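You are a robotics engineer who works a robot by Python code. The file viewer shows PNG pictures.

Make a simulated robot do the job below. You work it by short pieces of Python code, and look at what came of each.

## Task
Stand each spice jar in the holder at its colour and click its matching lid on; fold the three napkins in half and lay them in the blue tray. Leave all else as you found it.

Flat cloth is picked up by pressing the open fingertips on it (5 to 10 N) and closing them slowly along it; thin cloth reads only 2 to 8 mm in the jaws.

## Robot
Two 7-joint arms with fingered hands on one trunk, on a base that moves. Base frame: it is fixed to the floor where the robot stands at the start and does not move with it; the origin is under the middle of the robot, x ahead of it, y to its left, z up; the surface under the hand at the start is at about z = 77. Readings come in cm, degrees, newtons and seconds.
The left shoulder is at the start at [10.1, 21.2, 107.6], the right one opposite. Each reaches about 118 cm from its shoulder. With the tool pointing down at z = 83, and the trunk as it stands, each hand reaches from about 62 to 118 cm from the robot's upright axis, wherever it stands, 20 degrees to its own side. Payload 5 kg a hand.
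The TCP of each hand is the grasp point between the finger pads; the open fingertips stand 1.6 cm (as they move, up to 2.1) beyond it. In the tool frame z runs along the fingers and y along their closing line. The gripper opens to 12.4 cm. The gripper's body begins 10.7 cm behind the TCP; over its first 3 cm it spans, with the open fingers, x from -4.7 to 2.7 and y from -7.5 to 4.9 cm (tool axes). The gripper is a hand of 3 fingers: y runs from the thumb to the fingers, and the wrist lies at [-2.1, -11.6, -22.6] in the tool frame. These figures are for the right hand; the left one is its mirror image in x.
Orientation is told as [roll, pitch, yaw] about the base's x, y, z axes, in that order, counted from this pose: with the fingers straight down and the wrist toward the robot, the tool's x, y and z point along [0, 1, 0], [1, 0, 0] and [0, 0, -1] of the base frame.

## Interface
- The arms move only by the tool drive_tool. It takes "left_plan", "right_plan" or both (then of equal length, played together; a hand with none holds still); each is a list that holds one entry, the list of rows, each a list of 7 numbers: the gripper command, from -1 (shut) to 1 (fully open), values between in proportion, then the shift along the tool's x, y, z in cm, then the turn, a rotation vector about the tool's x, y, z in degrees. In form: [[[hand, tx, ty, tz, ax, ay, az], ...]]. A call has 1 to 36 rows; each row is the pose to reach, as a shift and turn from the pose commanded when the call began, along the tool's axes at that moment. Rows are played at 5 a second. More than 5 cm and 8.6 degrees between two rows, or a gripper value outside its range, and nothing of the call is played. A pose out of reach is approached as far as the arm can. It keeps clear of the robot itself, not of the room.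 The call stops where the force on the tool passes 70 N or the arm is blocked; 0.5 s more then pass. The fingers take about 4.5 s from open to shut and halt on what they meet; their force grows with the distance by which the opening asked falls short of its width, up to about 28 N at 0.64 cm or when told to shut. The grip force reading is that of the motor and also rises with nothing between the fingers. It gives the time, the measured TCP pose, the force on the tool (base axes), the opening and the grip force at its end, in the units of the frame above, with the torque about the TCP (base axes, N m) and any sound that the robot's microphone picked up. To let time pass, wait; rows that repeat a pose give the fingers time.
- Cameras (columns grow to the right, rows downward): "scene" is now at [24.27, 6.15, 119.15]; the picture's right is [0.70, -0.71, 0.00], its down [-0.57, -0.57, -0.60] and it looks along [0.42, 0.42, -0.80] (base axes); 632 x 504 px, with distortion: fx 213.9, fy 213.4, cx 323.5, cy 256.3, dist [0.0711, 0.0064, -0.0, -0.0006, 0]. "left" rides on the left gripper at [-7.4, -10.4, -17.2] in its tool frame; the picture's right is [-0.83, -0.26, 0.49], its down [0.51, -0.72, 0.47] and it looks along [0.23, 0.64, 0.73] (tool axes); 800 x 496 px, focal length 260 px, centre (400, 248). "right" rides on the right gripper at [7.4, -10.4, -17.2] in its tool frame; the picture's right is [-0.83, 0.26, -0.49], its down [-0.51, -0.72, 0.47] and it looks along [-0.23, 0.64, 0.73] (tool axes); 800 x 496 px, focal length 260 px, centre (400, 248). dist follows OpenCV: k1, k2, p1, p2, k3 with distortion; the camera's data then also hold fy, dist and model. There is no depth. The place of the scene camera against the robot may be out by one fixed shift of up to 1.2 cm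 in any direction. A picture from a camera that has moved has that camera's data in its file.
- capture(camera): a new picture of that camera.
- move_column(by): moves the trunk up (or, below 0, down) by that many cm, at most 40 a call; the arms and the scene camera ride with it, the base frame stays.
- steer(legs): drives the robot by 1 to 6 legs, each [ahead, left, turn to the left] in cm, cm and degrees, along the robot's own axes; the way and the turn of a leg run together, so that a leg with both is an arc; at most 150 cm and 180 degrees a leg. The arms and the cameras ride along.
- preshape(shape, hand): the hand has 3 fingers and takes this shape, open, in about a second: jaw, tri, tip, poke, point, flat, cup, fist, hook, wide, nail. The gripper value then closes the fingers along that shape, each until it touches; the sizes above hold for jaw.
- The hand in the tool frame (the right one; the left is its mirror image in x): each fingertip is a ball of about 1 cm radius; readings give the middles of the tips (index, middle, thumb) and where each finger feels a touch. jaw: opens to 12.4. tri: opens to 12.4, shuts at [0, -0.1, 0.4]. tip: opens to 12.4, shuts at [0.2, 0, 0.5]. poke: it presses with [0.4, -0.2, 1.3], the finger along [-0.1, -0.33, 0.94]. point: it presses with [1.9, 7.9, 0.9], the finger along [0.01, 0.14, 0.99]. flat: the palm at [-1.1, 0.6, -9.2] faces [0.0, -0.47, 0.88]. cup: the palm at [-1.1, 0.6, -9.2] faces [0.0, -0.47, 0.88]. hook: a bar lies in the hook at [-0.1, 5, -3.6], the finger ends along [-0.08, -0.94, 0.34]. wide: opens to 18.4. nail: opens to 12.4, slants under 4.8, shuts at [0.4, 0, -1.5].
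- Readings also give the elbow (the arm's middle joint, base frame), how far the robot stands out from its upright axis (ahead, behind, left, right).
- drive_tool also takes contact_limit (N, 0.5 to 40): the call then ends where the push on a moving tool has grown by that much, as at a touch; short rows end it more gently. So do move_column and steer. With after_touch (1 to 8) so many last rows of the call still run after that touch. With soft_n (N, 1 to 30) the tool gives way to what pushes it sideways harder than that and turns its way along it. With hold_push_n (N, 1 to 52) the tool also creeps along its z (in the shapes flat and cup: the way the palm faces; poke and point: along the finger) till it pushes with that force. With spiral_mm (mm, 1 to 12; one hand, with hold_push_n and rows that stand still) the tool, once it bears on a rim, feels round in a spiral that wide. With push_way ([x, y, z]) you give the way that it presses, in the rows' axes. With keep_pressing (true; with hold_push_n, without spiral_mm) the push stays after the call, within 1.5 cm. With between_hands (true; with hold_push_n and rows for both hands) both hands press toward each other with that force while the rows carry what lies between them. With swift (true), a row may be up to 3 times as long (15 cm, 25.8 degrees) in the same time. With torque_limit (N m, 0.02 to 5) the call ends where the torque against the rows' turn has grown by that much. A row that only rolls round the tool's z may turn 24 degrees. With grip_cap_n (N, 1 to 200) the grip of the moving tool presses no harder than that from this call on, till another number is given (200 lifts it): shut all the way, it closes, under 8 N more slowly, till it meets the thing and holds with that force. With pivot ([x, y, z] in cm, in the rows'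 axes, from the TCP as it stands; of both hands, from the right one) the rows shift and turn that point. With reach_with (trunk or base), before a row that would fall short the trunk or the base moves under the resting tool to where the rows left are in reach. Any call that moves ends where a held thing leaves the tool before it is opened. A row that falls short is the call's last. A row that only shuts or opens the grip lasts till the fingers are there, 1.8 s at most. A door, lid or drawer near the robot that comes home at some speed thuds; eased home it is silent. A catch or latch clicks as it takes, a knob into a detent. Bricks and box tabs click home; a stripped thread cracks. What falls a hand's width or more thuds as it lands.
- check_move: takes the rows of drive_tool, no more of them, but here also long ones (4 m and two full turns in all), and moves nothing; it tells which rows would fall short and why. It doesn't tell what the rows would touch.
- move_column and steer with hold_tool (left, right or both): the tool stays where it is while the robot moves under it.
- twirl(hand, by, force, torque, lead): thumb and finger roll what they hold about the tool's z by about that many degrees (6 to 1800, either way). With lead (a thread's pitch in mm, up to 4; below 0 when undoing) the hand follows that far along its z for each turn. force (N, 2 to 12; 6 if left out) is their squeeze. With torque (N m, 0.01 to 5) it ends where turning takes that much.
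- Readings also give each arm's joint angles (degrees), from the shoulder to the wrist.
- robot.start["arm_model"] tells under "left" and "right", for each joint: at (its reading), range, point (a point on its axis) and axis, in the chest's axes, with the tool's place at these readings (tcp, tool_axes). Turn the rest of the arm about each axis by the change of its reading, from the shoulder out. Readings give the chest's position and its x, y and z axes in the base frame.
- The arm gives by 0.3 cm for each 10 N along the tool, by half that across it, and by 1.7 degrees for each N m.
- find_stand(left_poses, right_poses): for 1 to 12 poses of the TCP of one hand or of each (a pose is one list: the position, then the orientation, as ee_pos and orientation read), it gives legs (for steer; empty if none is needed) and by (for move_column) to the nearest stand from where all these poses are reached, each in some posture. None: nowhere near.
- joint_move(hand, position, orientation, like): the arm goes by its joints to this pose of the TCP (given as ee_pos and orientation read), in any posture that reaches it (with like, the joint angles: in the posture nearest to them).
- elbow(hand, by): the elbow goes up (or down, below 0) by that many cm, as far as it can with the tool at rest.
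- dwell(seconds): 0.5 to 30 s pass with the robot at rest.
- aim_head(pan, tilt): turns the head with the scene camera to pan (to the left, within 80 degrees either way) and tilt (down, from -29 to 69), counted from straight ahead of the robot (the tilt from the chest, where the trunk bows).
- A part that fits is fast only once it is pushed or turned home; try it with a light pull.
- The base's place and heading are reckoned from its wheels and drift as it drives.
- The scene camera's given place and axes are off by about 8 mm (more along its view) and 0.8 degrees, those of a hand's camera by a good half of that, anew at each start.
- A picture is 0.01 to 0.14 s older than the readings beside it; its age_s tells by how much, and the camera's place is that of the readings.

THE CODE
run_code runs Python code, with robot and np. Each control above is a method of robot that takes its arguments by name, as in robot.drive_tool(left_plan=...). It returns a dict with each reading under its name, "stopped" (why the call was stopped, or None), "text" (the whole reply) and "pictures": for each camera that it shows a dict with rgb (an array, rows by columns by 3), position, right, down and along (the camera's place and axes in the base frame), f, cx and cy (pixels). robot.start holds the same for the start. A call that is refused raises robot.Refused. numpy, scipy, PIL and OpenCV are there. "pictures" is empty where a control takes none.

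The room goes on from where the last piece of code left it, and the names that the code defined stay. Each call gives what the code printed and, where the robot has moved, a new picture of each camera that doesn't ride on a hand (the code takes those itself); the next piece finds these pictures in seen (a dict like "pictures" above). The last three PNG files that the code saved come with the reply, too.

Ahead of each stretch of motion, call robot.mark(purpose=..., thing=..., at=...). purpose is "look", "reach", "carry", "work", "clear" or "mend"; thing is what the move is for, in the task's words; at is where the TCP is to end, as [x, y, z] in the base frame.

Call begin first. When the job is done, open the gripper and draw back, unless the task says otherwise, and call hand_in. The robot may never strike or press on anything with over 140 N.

Request:
begin()

```text
The code runs in /workdir/runs/start0.
clock: 0.0
left_ee_pos: [57.3, 63.52, 94.36]
left_orientation: [0.0, -0.2, -0.2]
left_contact_force: [0.0, 0.0, 0.0]
left_moment: [0.0, 0.0, 0.0]
left_width: 12.35
left_grasp_force: 0.1
left_shape: jaw
left_fingertips: [[-0.83, 7.06, 0.42], [1.63, 7.08, 0.46], [0.0, -7.27, 0.17]]
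left_joint angles: [27.2, 66.5, 43.1, 111.6, 73.2, -90.4, 4.7]
left_elbow: [9.89, 66.01, 90.71]
right_ee_pos: [68.94, -4.05, 101.03]
right_orientation: [-0.2, -0.1, 0.3]
right_contact_force: [0.0, 0.0, 0.0]
right_moment: [0.0, 0.0, 0.0]
right_width: 12.38
right_grasp_force: 0.0
right_shape: jaw
right_fingertips: [[0.86, 7.08, 0.39], [-1.57, 7.22, 0.47], [0.0, -7.23, 0.16]]
right_joint angles: [131.9, 38.5, -74.7, 120.4, 66.1, -97.5, 76.6]
right_elbow: [49.4, -48.21, 112.2]
trunk travel left (down, up): [-26.5, 29.9]
robot x, y, heading: [-0.11, 0.26, -0.0]
stands out: [79.0, 30.0, 75.0, 57.0]
chest position: [8.52, -0.01, 108.83]
chest axes: [[0.8023, -0.0001, -0.5969], [0.0001, 1.0, 0.0], [0.5969, 0.0, 0.8023]]
head pan, tilt: [44.8, 53.3]
at 0 s; pictures: scene
```

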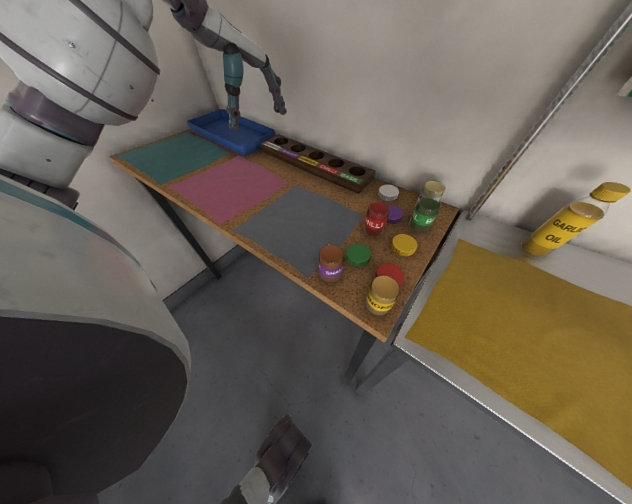

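```python
import numpy as np, cv2, json
from PIL import Image
print(robot.start.keys())
for k,v in robot.start.items():
    if k not in('pictures','text','arm_model'): print(k,v)
print(json.dumps(robot.start['arm_model'],default=str))
for c,p in robot.start['pictures'].items():
    print(c,{k:v for k,v in p.items() if k!='rgb'})
P={}
for c in ['scene','left','right']:
    r=robot.capture(camera=c)
    P[c]=r['pictures'][c]
    print(r['text'])
    print({k:v for k,v in P[c].items() if k!='rgb'})
Image.fromarray(P['left']['rgb']).save('l.png');Image.fromarray(P['right']['rgb']).save('r.png')
Image.fromarray(P['scene']['rgb']).crop((90,80,490,360)).resize((1600,1120),Image.LANCZOS).save('s.png')
```

```text
dict_keys(['stopped', 'text', 'clock', 'left_ee_pos', 'left_orientation', 'left_contact_force', 'left_moment', 'left_width', 'left_grasp_force', 'left_shape', 'left_fingertips', 'left_joint angles', 'left_elbow', 'right_ee_pos', 'right_orientation', 'right_contact_force', 'right_moment', 'right_width', 'right_grasp_force', 'right_shape', 'right_fingertips', 'right_joint angles', 'right_elbow', 'trunk travel left (down, up)', 'robot x, y, heading', 'stands out', 'chest position', 'chest axes', 'head pan, tilt', 'pictures', 'arm_model'])
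stopped None
clock 0.0
left_ee_pos [57.3, 63.52, 94.36]
left_orientation [0.0, -0.2, -0.2]
left_contact_force [0.0, 0.0, 0.0]
left_moment [0.0, 0.0, 0.0]
left_width 12.35
left_grasp_force 0.1
left_shape jaw
left_fingertips [[-0.83, 7.06, 0.42], [1.63, 7.08, 0.46], [0.0, -7.27, 0.17]]
left_joint angles [27.2, 66.5, 43.1, 111.6, 73.2, -90.4, 4.7]
left_elbow [9.89, 66.01, 90.71]
right_ee_pos [68.94, -4.05, 101.03]
right_orientation [-0.2, -0.1, 0.3]
right_contact_force [0.0, 0.0, 0.0]
right_moment [0.0, 0.0, 0.0]
right_width 12.38
right_grasp_force 0.0
right_shape jaw
right_fingertips [[0.86, 7.08, 0.39], [-1.57, 7.22, 0.47], [0.0, -7.23, 0.16]]
right_joint angles [131.9, 38.5, -74.7, 120.4, 66.1, -97.5, 76.6]
right_elbow [49.4, -48.21, 112.2]
trunk travel left (down, up) [-26.5, 29.9]
robot x, y, heading [-0.11, 0.26, -0.0]
stands out [79.0, 30.0, 75.0, 57.0]
chest position [8.52, -0.01, 108.83]
chest axes [[0.8023, -0.0001, -0.5969], [0.0001, 1.0, 0.0], [0.5969, 0.0, 0.8023]]
head pan, tilt [44.8, 53.3]
{"left": {"at": [27.16, 66.55, 43.14, 111.63, 73.19, -90.4, 4.71], "range": [[-66.0, 170.0], [-23.0, 147.0], [-147.0, 147.0], [2.0, 144.0], [-164.0, 164.0], [-115.0, 115.0], [-172.0, 172.0]], "point": [[2.0, 12.79, 0.0], [2.0, 21.17, 0.0], [4.61, 34.34, -5.08], [11.99, 66.04, -13.74], [16.9, 68.26, -0.19], [25.02, 65.7, 28.61], [30.3, 65.69, 27.08]], "axis": [[0.0, -1.0, 0.0], [0.8897, 0.0, 0.4565], [-0.1816, -0.9174, 0.3541], [0.914, -0.2904, -0.2834], [-0.2703, 0.0853, -0.959], [-0.0254, -0.9964, -0.0814], [-0.9605, 0.0018, 0.2782]], "slides": [false, false, false, false, false, false, false], "tcp": [47.8, 63.53, 17.5], "tool_axes": [[0.0026, 1.0, 0.0025], [0.8002, -0.0035, 0.5997], [0.5997, 0.0004, -0.8003]]}, "right": {"at": [131.94, 38.5, -74.66, 120.38, 66.11, -97.46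, 76.62], "range": [[-66.0, 170.0], [-23.0, 147.0], [-147.0, 147.0], [2.0, 144.0], [-164.0, 164.0], [-115.0, 115.0], [-172.0, 172.0]], "point": [[2.0, -12.8, 0.0], [2.0, -21.17, 0.0], [10.36, -30.11, 7.51], [30.82, -48.24, 27.17], [32.24, -35.15, 33.43], [30.39, -6.15, 40.98], [35.67, -6.15, 39.44]], "axis": [[0.0, -1.0, 0.0], [0.6683, 0.0, -0.7439], [0.5822, -0.6225, 0.523], [-0.767, -0.2071, 0.6073], [-0.0617, 0.9659, 0.2515], [0.2733, -0.226, 0.935], [0.9598, -0.0001, -0.2806]], "slides": [false, false, false, false, false, false, false], "tcp": [53.15, -4.04, 29.81], "tool_axes": [[-0.0015, 1.0, -0.0054], [0.8017, 0.0045, 0.5977], [0.5977, -0.0034, -0.8017]]}}
scene {'position': array([ 24.27,   6.15, 119.15]), 'right': array([ 0.705 , -0.7092,  0.    ]), 'down': array([-0.5688, -0.5654, -0.5973]), 'along': array([ 0.4237,  0.4211, -0.802 ]), 'f': 213.9, 'cx': 323.5, 'cy': 256.3, 'fy': 213.4, 'dist': array([ 0.0711,  0.0064, -0.    , -0.0006,  0.    ]), 'model': 'radial', 'age_s': 0.084}
right {'position': array([ 58.5 ,   3.31, 118.04]), 'right': array([ 0.2661, -0.8268,  0.4955]), 'down': array([-0.7181, -0.513 , -0.4703]), 'along': array([ 0.643 , -0.2307, -0.7303]), 'f': 259.8, 'cx': 400.0, 'cy': 248.0, 'age_s': 0.082}
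left {'position': array([ 46.86,  56.37, 111.37]), 'right': array([-0.2619, -0.8295, -0.4935]), 'down': array([-0.7189,  0.5088, -0.4737]), 'along': array([ 0.6438,  0.2307, -0.7295]), 'f': 259.8, 'cx': 400.0, 'cy': 248.0, 'age_s': 0.103}
taken
{'position': array([ 24.27,   6.15, 119.15]), 'right': array([ 0.705 , -0.7092,  0.    ]), 'down': array([-0.5688, -0.5654, -0.5973]), 'along': array([ 0.4237,  0.4211, -0.802 ]), 'f': 213.9, 'cx': 323.5, 'cy': 256.3, 'fy': 213.4, 'dist': array([ 0.0711,  0.0064, -0.    , -0.0006,  0.    ]), 'model': 'radial', 'age_s': 0.084}
taken
{'position': array([ 46.86,  56.37, 111.37]), 'right': array([-0.2619, -0.8295, -0.4935]), 'down': array([-0.7189,  0.5088, -0.4737]), 'along': array([ 0.6438,  0.2307, -0.7295]), 'f': 259.8, 'cx': 400.0, 'cy': 248.0, 'age_s': 0.103}
taken
{'position': array([ 58.5 ,   3.31, 118.04]), 'right': array([ 0.2661, -0.8268,  0.4955]), 'down': array([-0.7181, -0.513 , -0.4703]), 'along': array([ 0.643 , -0.2307, -0.7303]), 'f': 259.8, 'cx': 400.0, 'cy': 248.0, 'age_s': 0.082}
at 0 s; pictures: l.png, r.png, s.png
```

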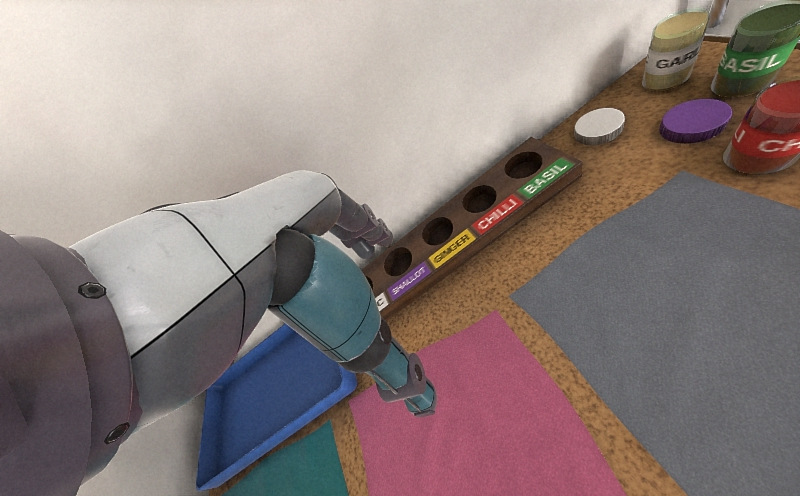

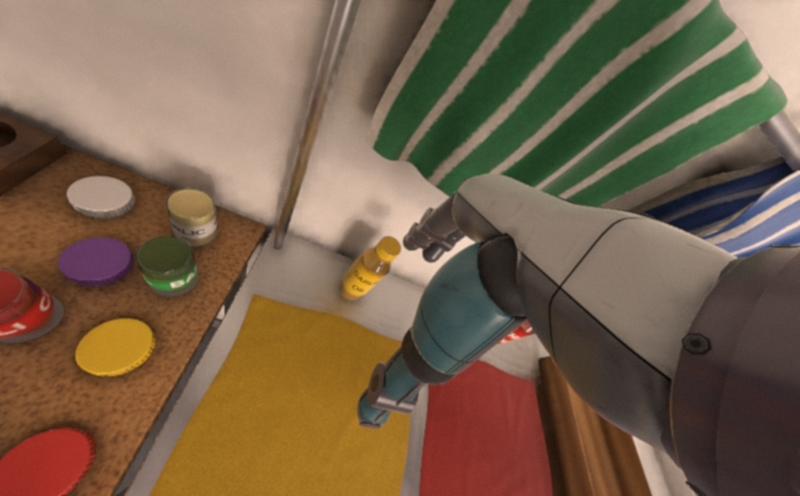

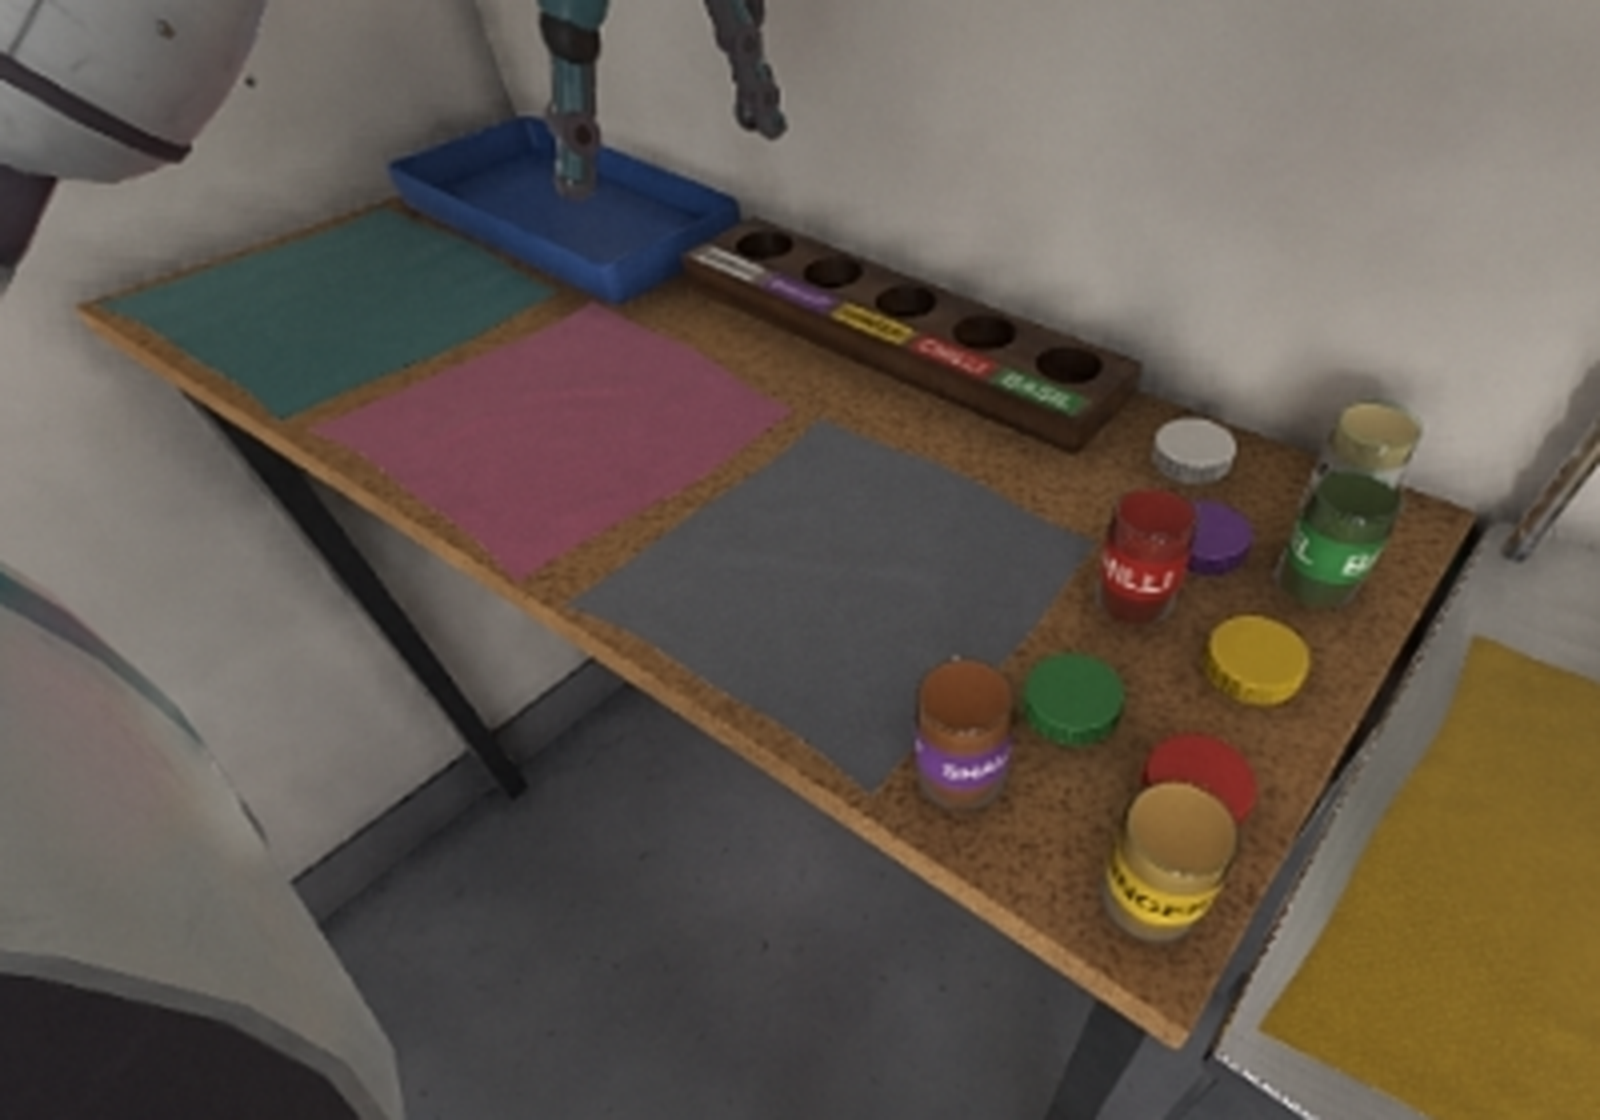

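```python
from scipy.spatial.transform import Rotation as Rot
def proj(p,X):
    X=np.asarray(X,float); d=X-p['position']
    x=d@p['right']; y=d@p['down']; z=d@p['along']
    z=np.where(z<1e-3,1e-3,z)
    x=x/z;y=y/z
    if 'dist' in p:
        k1,k2,p1,p2,k3=p['dist']; r2=x*x+y*y
        s=1+k1*r2+k2*r2*r2+k3*r2**3
        x,y=x*s+2*p1*x*y+p2*(r2+2*x*x), y*s+p1*(r2+2*y*y)+2*p2*x*y
    return np.stack([p['cx']+p['f']*x,p['cy']+p.get('fy',p['f'])*y],-1)
def ray(p,uv):
    u,v=uv; x=(u-p['cx'])/p['f']; y=(v-p['cy'])/p.get('fy',p['f'])
    if 'dist' in p:
        k1,k2,p1,p2,k3=p['dist']; xd,yd=x,y
        for i in range(50):
            r2=x*x+y*y; s=1+k1*r2+k2*r2*r2+k3*r2**3
            x=(xd-(2*p1*x*y+p2*(r2+2*x*x)))/s; y=(yd-(p1*(r2+2*y*y)+2*p2*x*y))/s
    d=x*p['right']+y*p['down']+p['along']; return d/np.linalg.norm(d)
def hit(p,uv,z):
    d=ray(p,uv); return p['position']+d*(z-p['position'][2])/d[2]
def tri(obs):
    A=np.zeros((3,3));b=np.zeros(3)
    for p,uv in obs:
        d=ray(p,uv);M=np.eye(3)-np.outer(d,d);A+=M;b+=M@p['position']
    X=np.linalg.solve(A,b)
    return X,[round(float(np.linalg.norm(np.cross(X-p['position'],ray(p,uv)))),2) for p,uv in obs]
def ortho(p,z,x0,x1,y0,y1,s=12,grid=5):
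    # image up = +x, image left = +y
    xs=np.arange(x1,x0,-1/s); ys=np.arange(y1,y0,-1/s)
    Y,X=np.meshgrid(ys,xs)
    uv=proj(p,np.stack([X,Y,np.full_like(X,z)],-1)).astype(np.float32)
    im=cv2.remap(np.ascontiguousarray(p['rgb']),uv[...,0],uv[...,1],cv2.INTER_CUBIC)
    im=np.ascontiguousarray(im)
    if grid:
        ov=im.copy()
        for x in np.arange(np.ceil(x0/grid)*grid,x1,grid):
            r=int(round((x1-x)*s)); cv2.line(ov,(0,r),(im.shape[1],r),(255,255,255),1); cv2.putText(im,'%g'%x,(2,r-2),0,0.45,(255,255,0),1); cv2.putText(ov,'%g'%x,(2,r-2),0,0.45,(255,255,0),1)
        for y in np.arange(np.ceil(y0/grid)*grid,y1,grid):
            c=int(round((y1-y)*s)); cv2.line(ov,(c,0),(c,im.shape[0]),(255,255,255),1); cv2.putText(im,'%g'%y,(c+2,12),0,0.45,(255,255,0),1); cv2.putText(ov,'%g'%y,(c+2,12),0,0.45,(255,255,0),1)
        im=cv2.addWeighted(im,0.75,ov,0.25,0)
    return im
def save(im,n): Image.fromarray(im).save(n)
def crop(p,box,k,n):
    im=np.array(Image.fromarray(p['rgb']).crop(box).resize(((box[2]-box[0])*k,(box[3]-box[1])*k),Image.BICUBIC))
    ov=im.copy()
    st=10 if k>=6 else 20
    for u in range((box[0]//st+1)*st,box[2],st):
        c=int((u-box[0]+.5)*k); cv2.line(ov,(c,0),(c,im.shape[0]),(255,255,255),1)
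        for i in (im,ov): cv2.putText(i,str(u),(c+2,12),0,0.4,(255,255,0),1)
    for v in range((box[1]//st+1)*st,box[3],st):
        c=int((v-box[1]+.5)*k); cv2.line(ov,(0,c),(im.shape[1],c),(255,255,255),1)
        for i in (im,ov): cv2.putText(i,str(v),(2,c-2),0,0.4,(255,255,0),1)
    im=cv2.addWeighted(im,0.85,ov,0.15,0)
    if n: save(im,n)
    return im
P0=P
for c in P: save(ortho(P[c],77,30,95,-5,115,s=13),'o_'+c+'.png')
```

```text
at 0 s; pictures: o_scene.png, o_left.png, o_right.png
```

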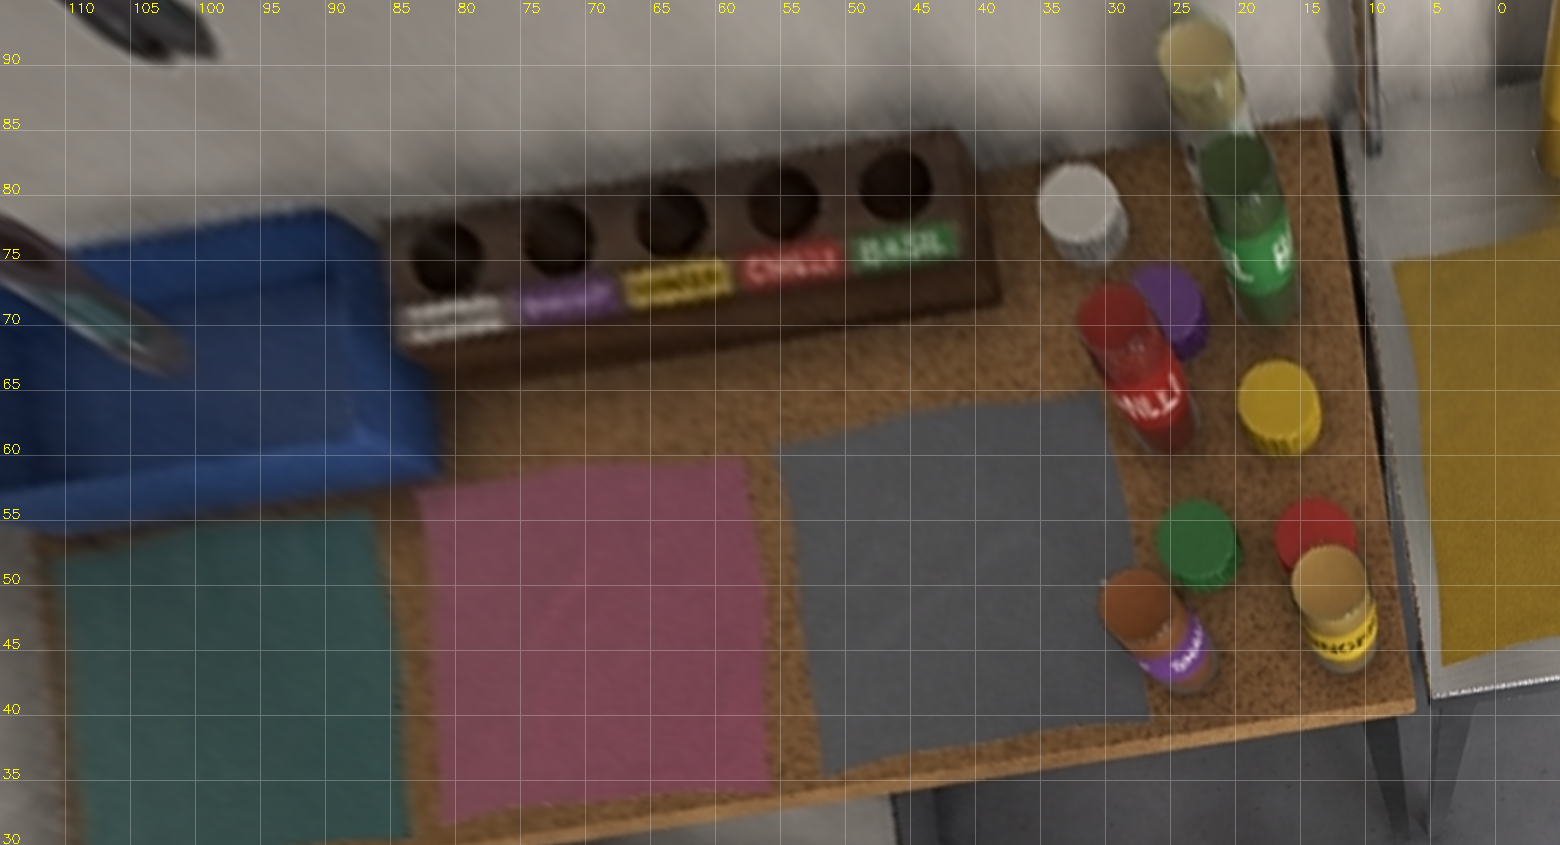

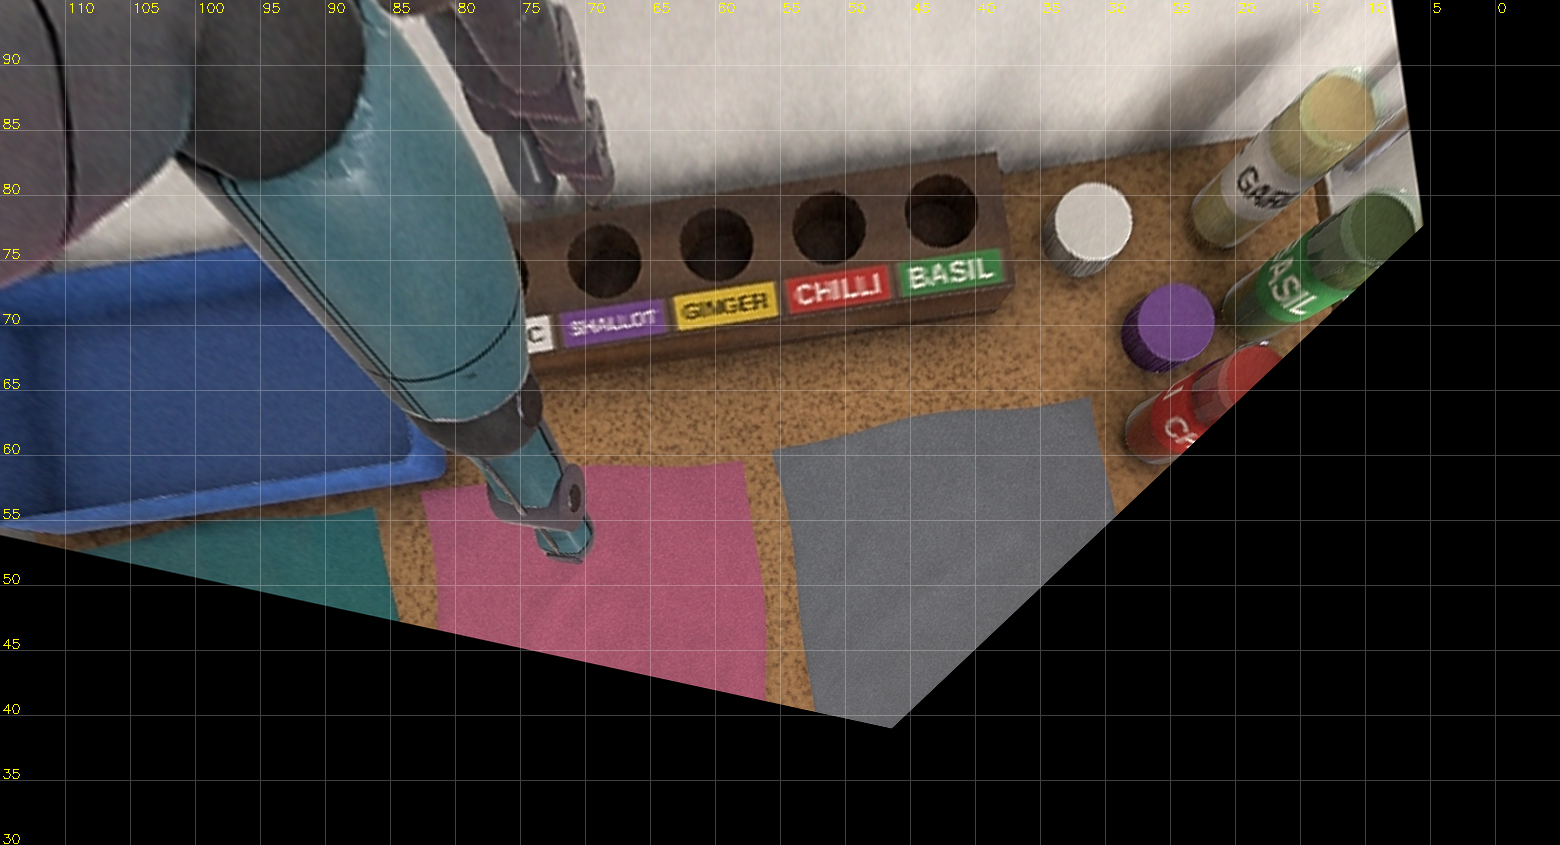

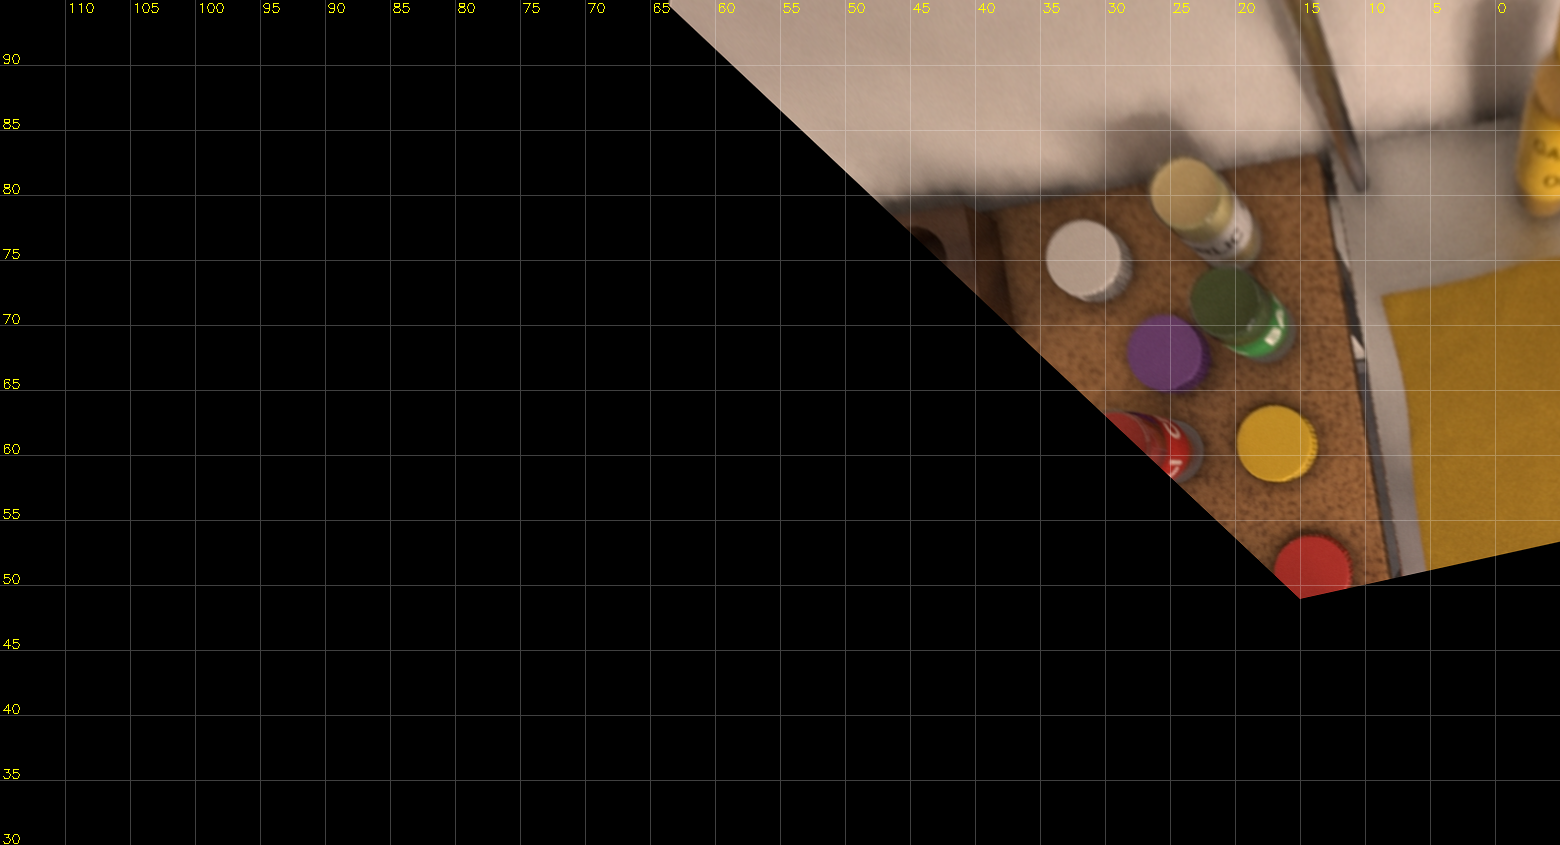

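```python
S=P0['scene'];L=P0['left'];Rr=P0['right']
crop(S,(90,80,290,230),8,'a.png')
crop(L,(560,0,800,190),6,'b.png')
crop(Rr,(0,130,280,496),4,'c.png')
for uv in [(170,311),(238,256),(220,279)]: print(hit(S,uv,0))
for uv in [(109,157),(187,129),(386,341),(459,208)]: print(hit(S,uv,77))
```

```text
[ -1.12501122 102.89535771   0.        ]
[ 45.98589207 110.5538608    0.        ]
[ 28.29149175 102.50879356   0.        ]
[ 25.46040725 108.28194095  77.        ]
[ 53.2709877  112.64683735  77.        ]
[40.73456518  6.0061157  77.        ]
[85.97443771 13.01207768 77.        ]
at 0 s; pictures: a.png, b.png, c.png
```

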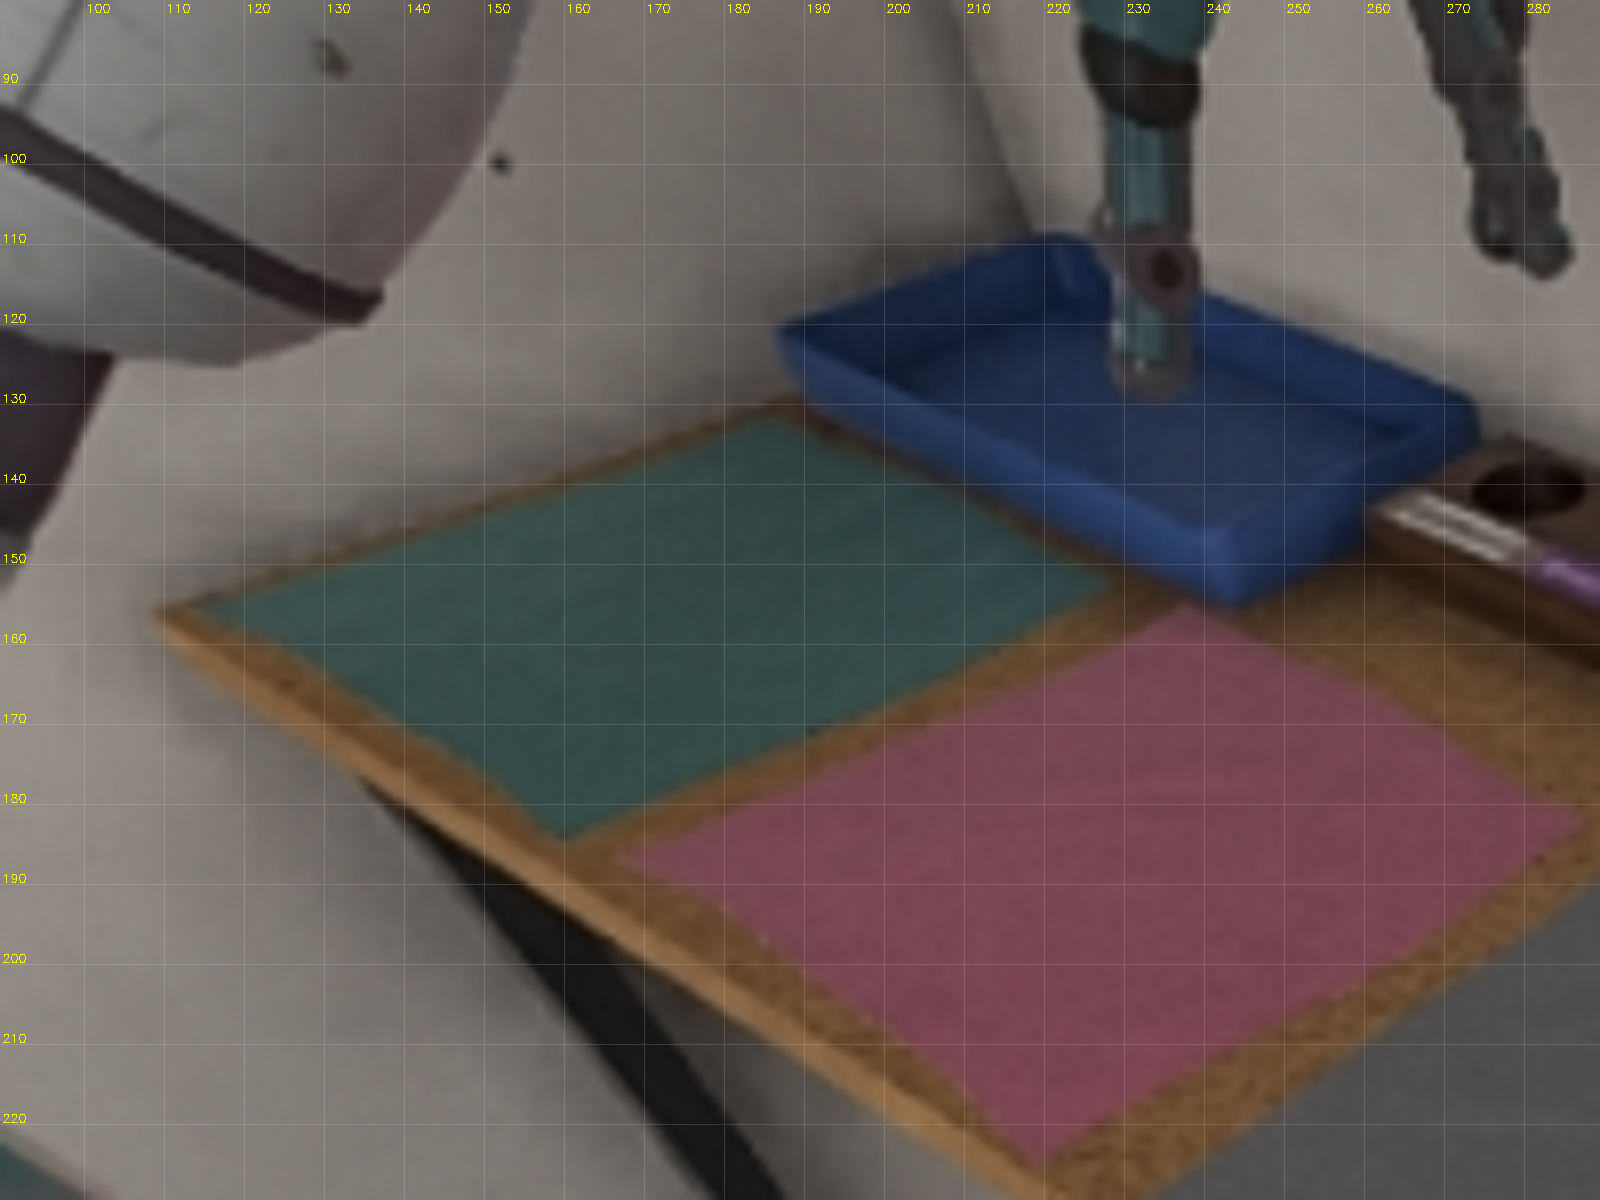

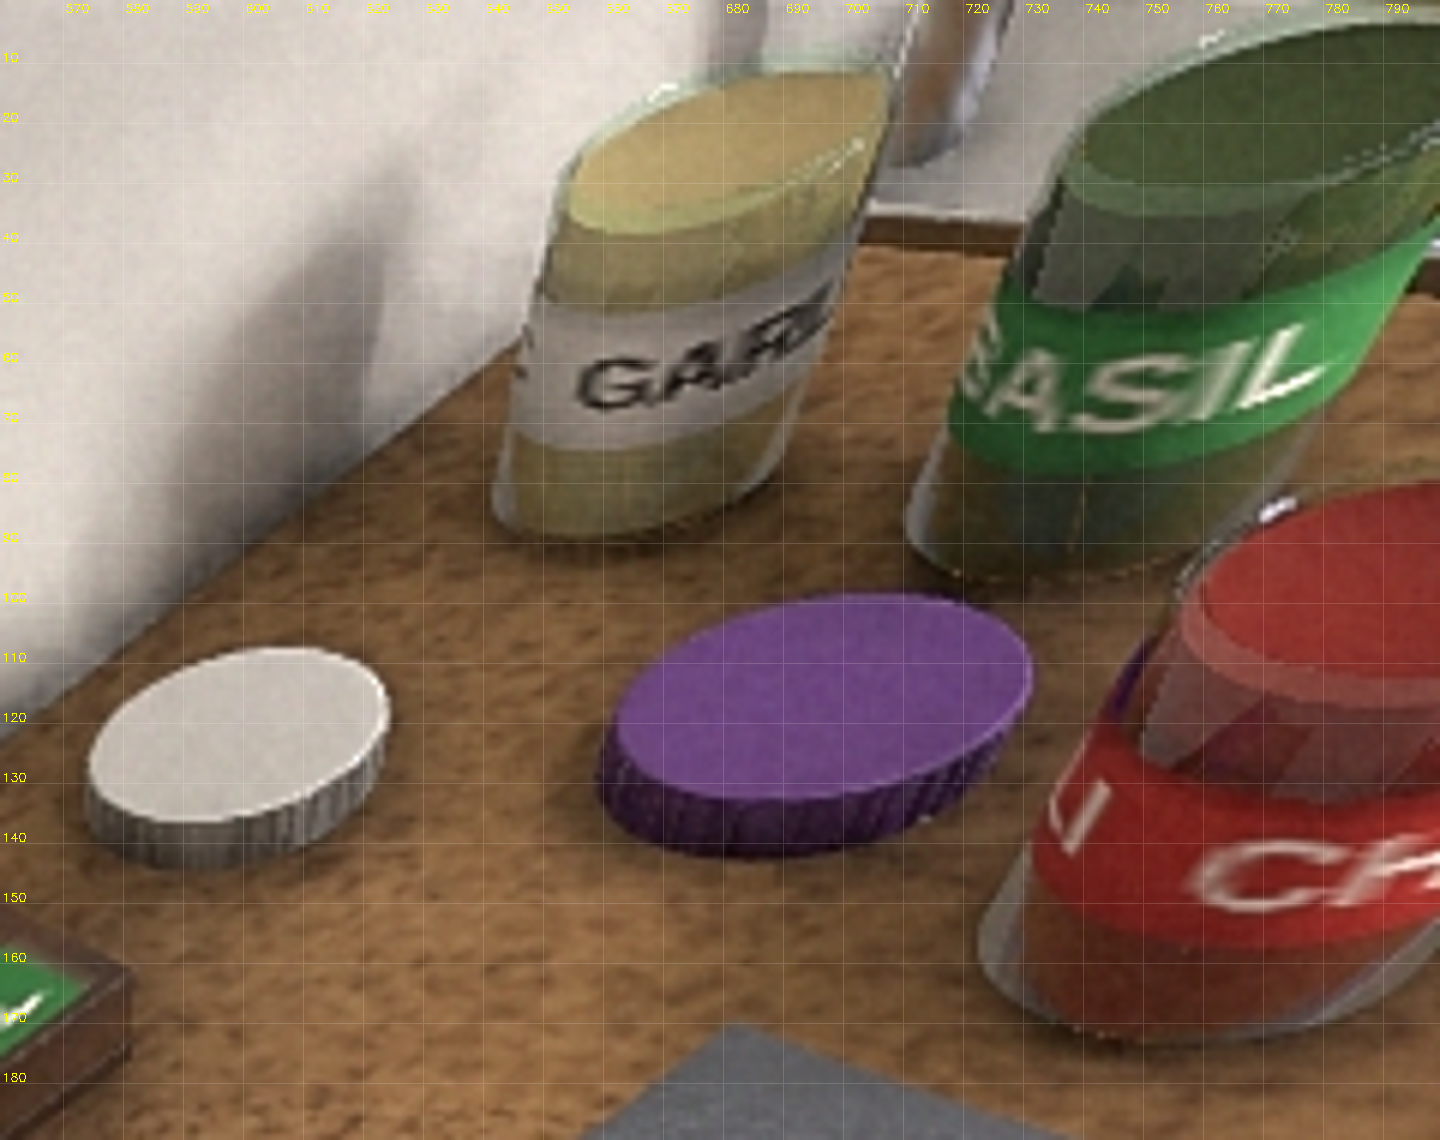

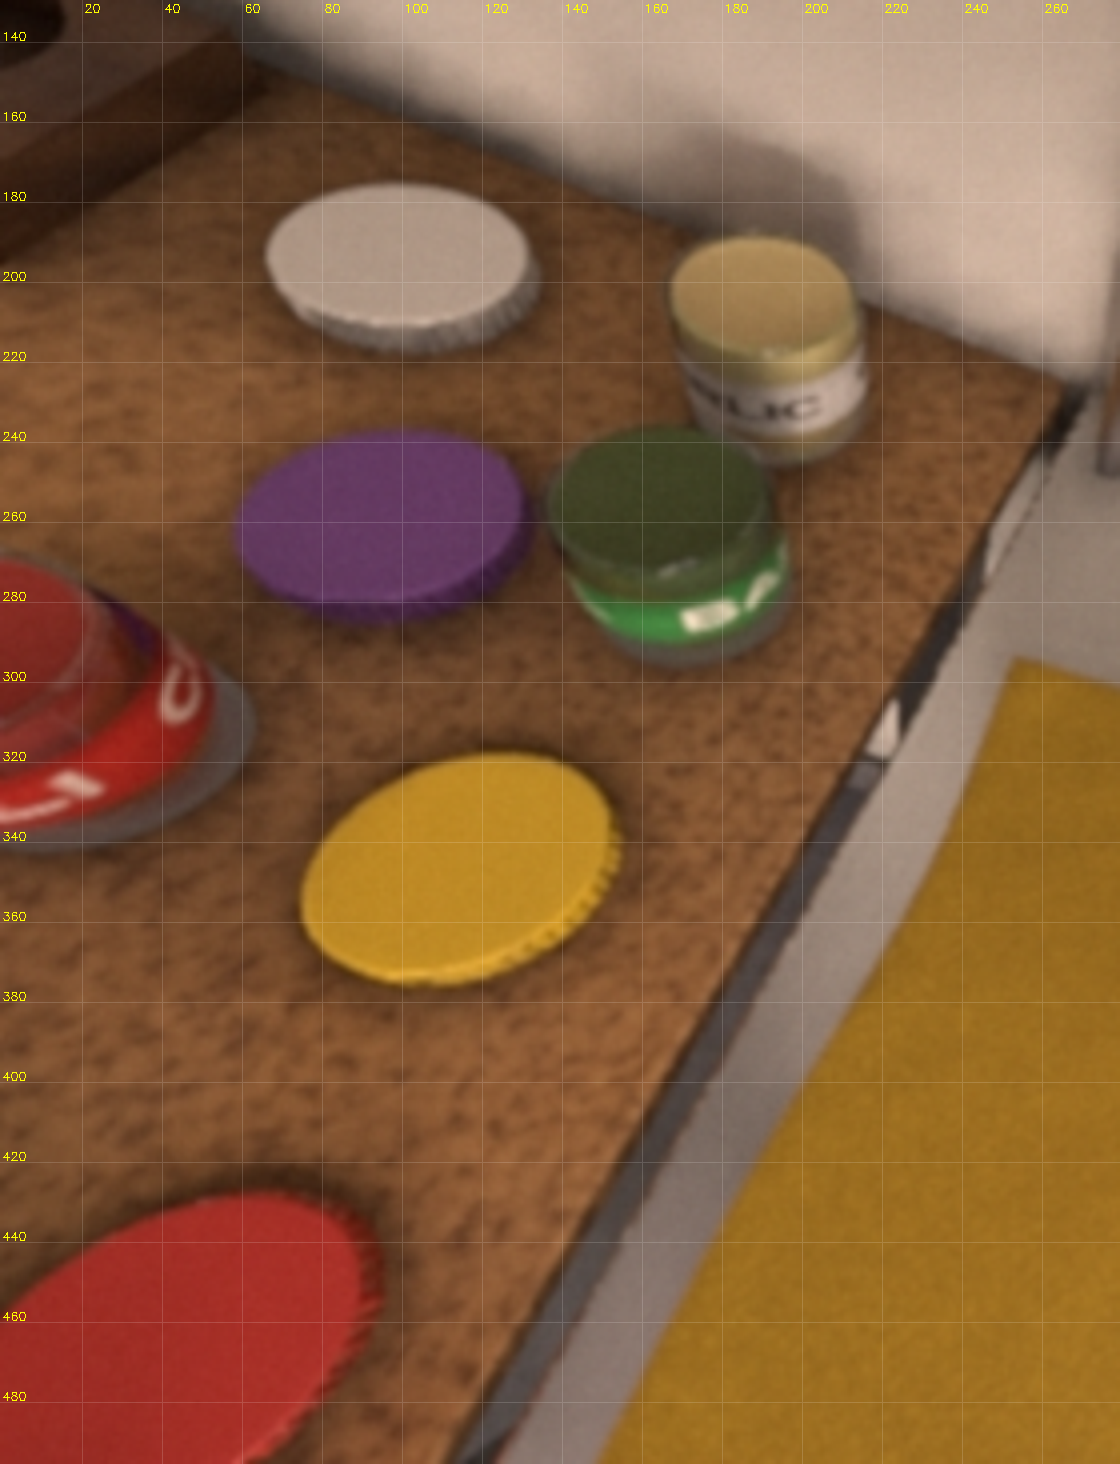

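```python
def planeview(p,O,ax,ay,r0,r1,s=30,grid=2):
    # image right = ax (range r0), image down = ay (range r1)
    a=np.arange(r0[0],r0[1],1/s); b=np.arange(r1[0],r1[1],1/s)
    A,B=np.meshgrid(a,b)
    X=np.asarray(O)+A[...,None]*np.asarray(ax)+B[...,None]*np.asarray(ay)
    uv=proj(p,X).astype(np.float32)
    im=np.ascontiguousarray(cv2.remap(np.ascontiguousarray(p['rgb']),uv[...,0],uv[...,1],cv2.INTER_CUBIC))
    if grid:
        ov=im.copy()
        for x in np.arange(np.ceil(r0[0]/grid)*grid,r0[1],grid):
            c=int(round((x-r0[0])*s)); cv2.line(ov,(c,0),(c,im.shape[0]),(255,255,255),1)
            for i in (im,ov): cv2.putText(i,'%g'%x,(c+2,12),0,0.45,(255,255,0),1)
        for y in np.arange(np.ceil(r1[0]/grid)*grid,r1[1],grid):
            c=int(round((y-r1[0])*s)); cv2.line(ov,(0,c),(im.shape[1],c),(255,255,255),1)
            for i in (im,ov): cv2.putText(i,'%g'%y,(2,c-2),0,0.45,(255,255,0),1)
        im=cv2.addWeighted(im,0.8,ov,0.2,0)
    return im
save(planeview(S,[57.3,63.5,94.36],[1,0,0],[0,0,-1],(-24,14),(-28,5),s=28),'a.png')
# holder from left camera at several heights
ims=[ortho(L,z,64,84,34,80,s=24,grid=2) for z in (80,)]+[ortho(S,80,64,84,34,80,s=24,grid=2)]
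save(np.vstack(ims),'b.png')
crop(L,(360,120,600,330),6,'c.png')
```

```text
at 0 s; pictures: a.png, b.png, c.png
```

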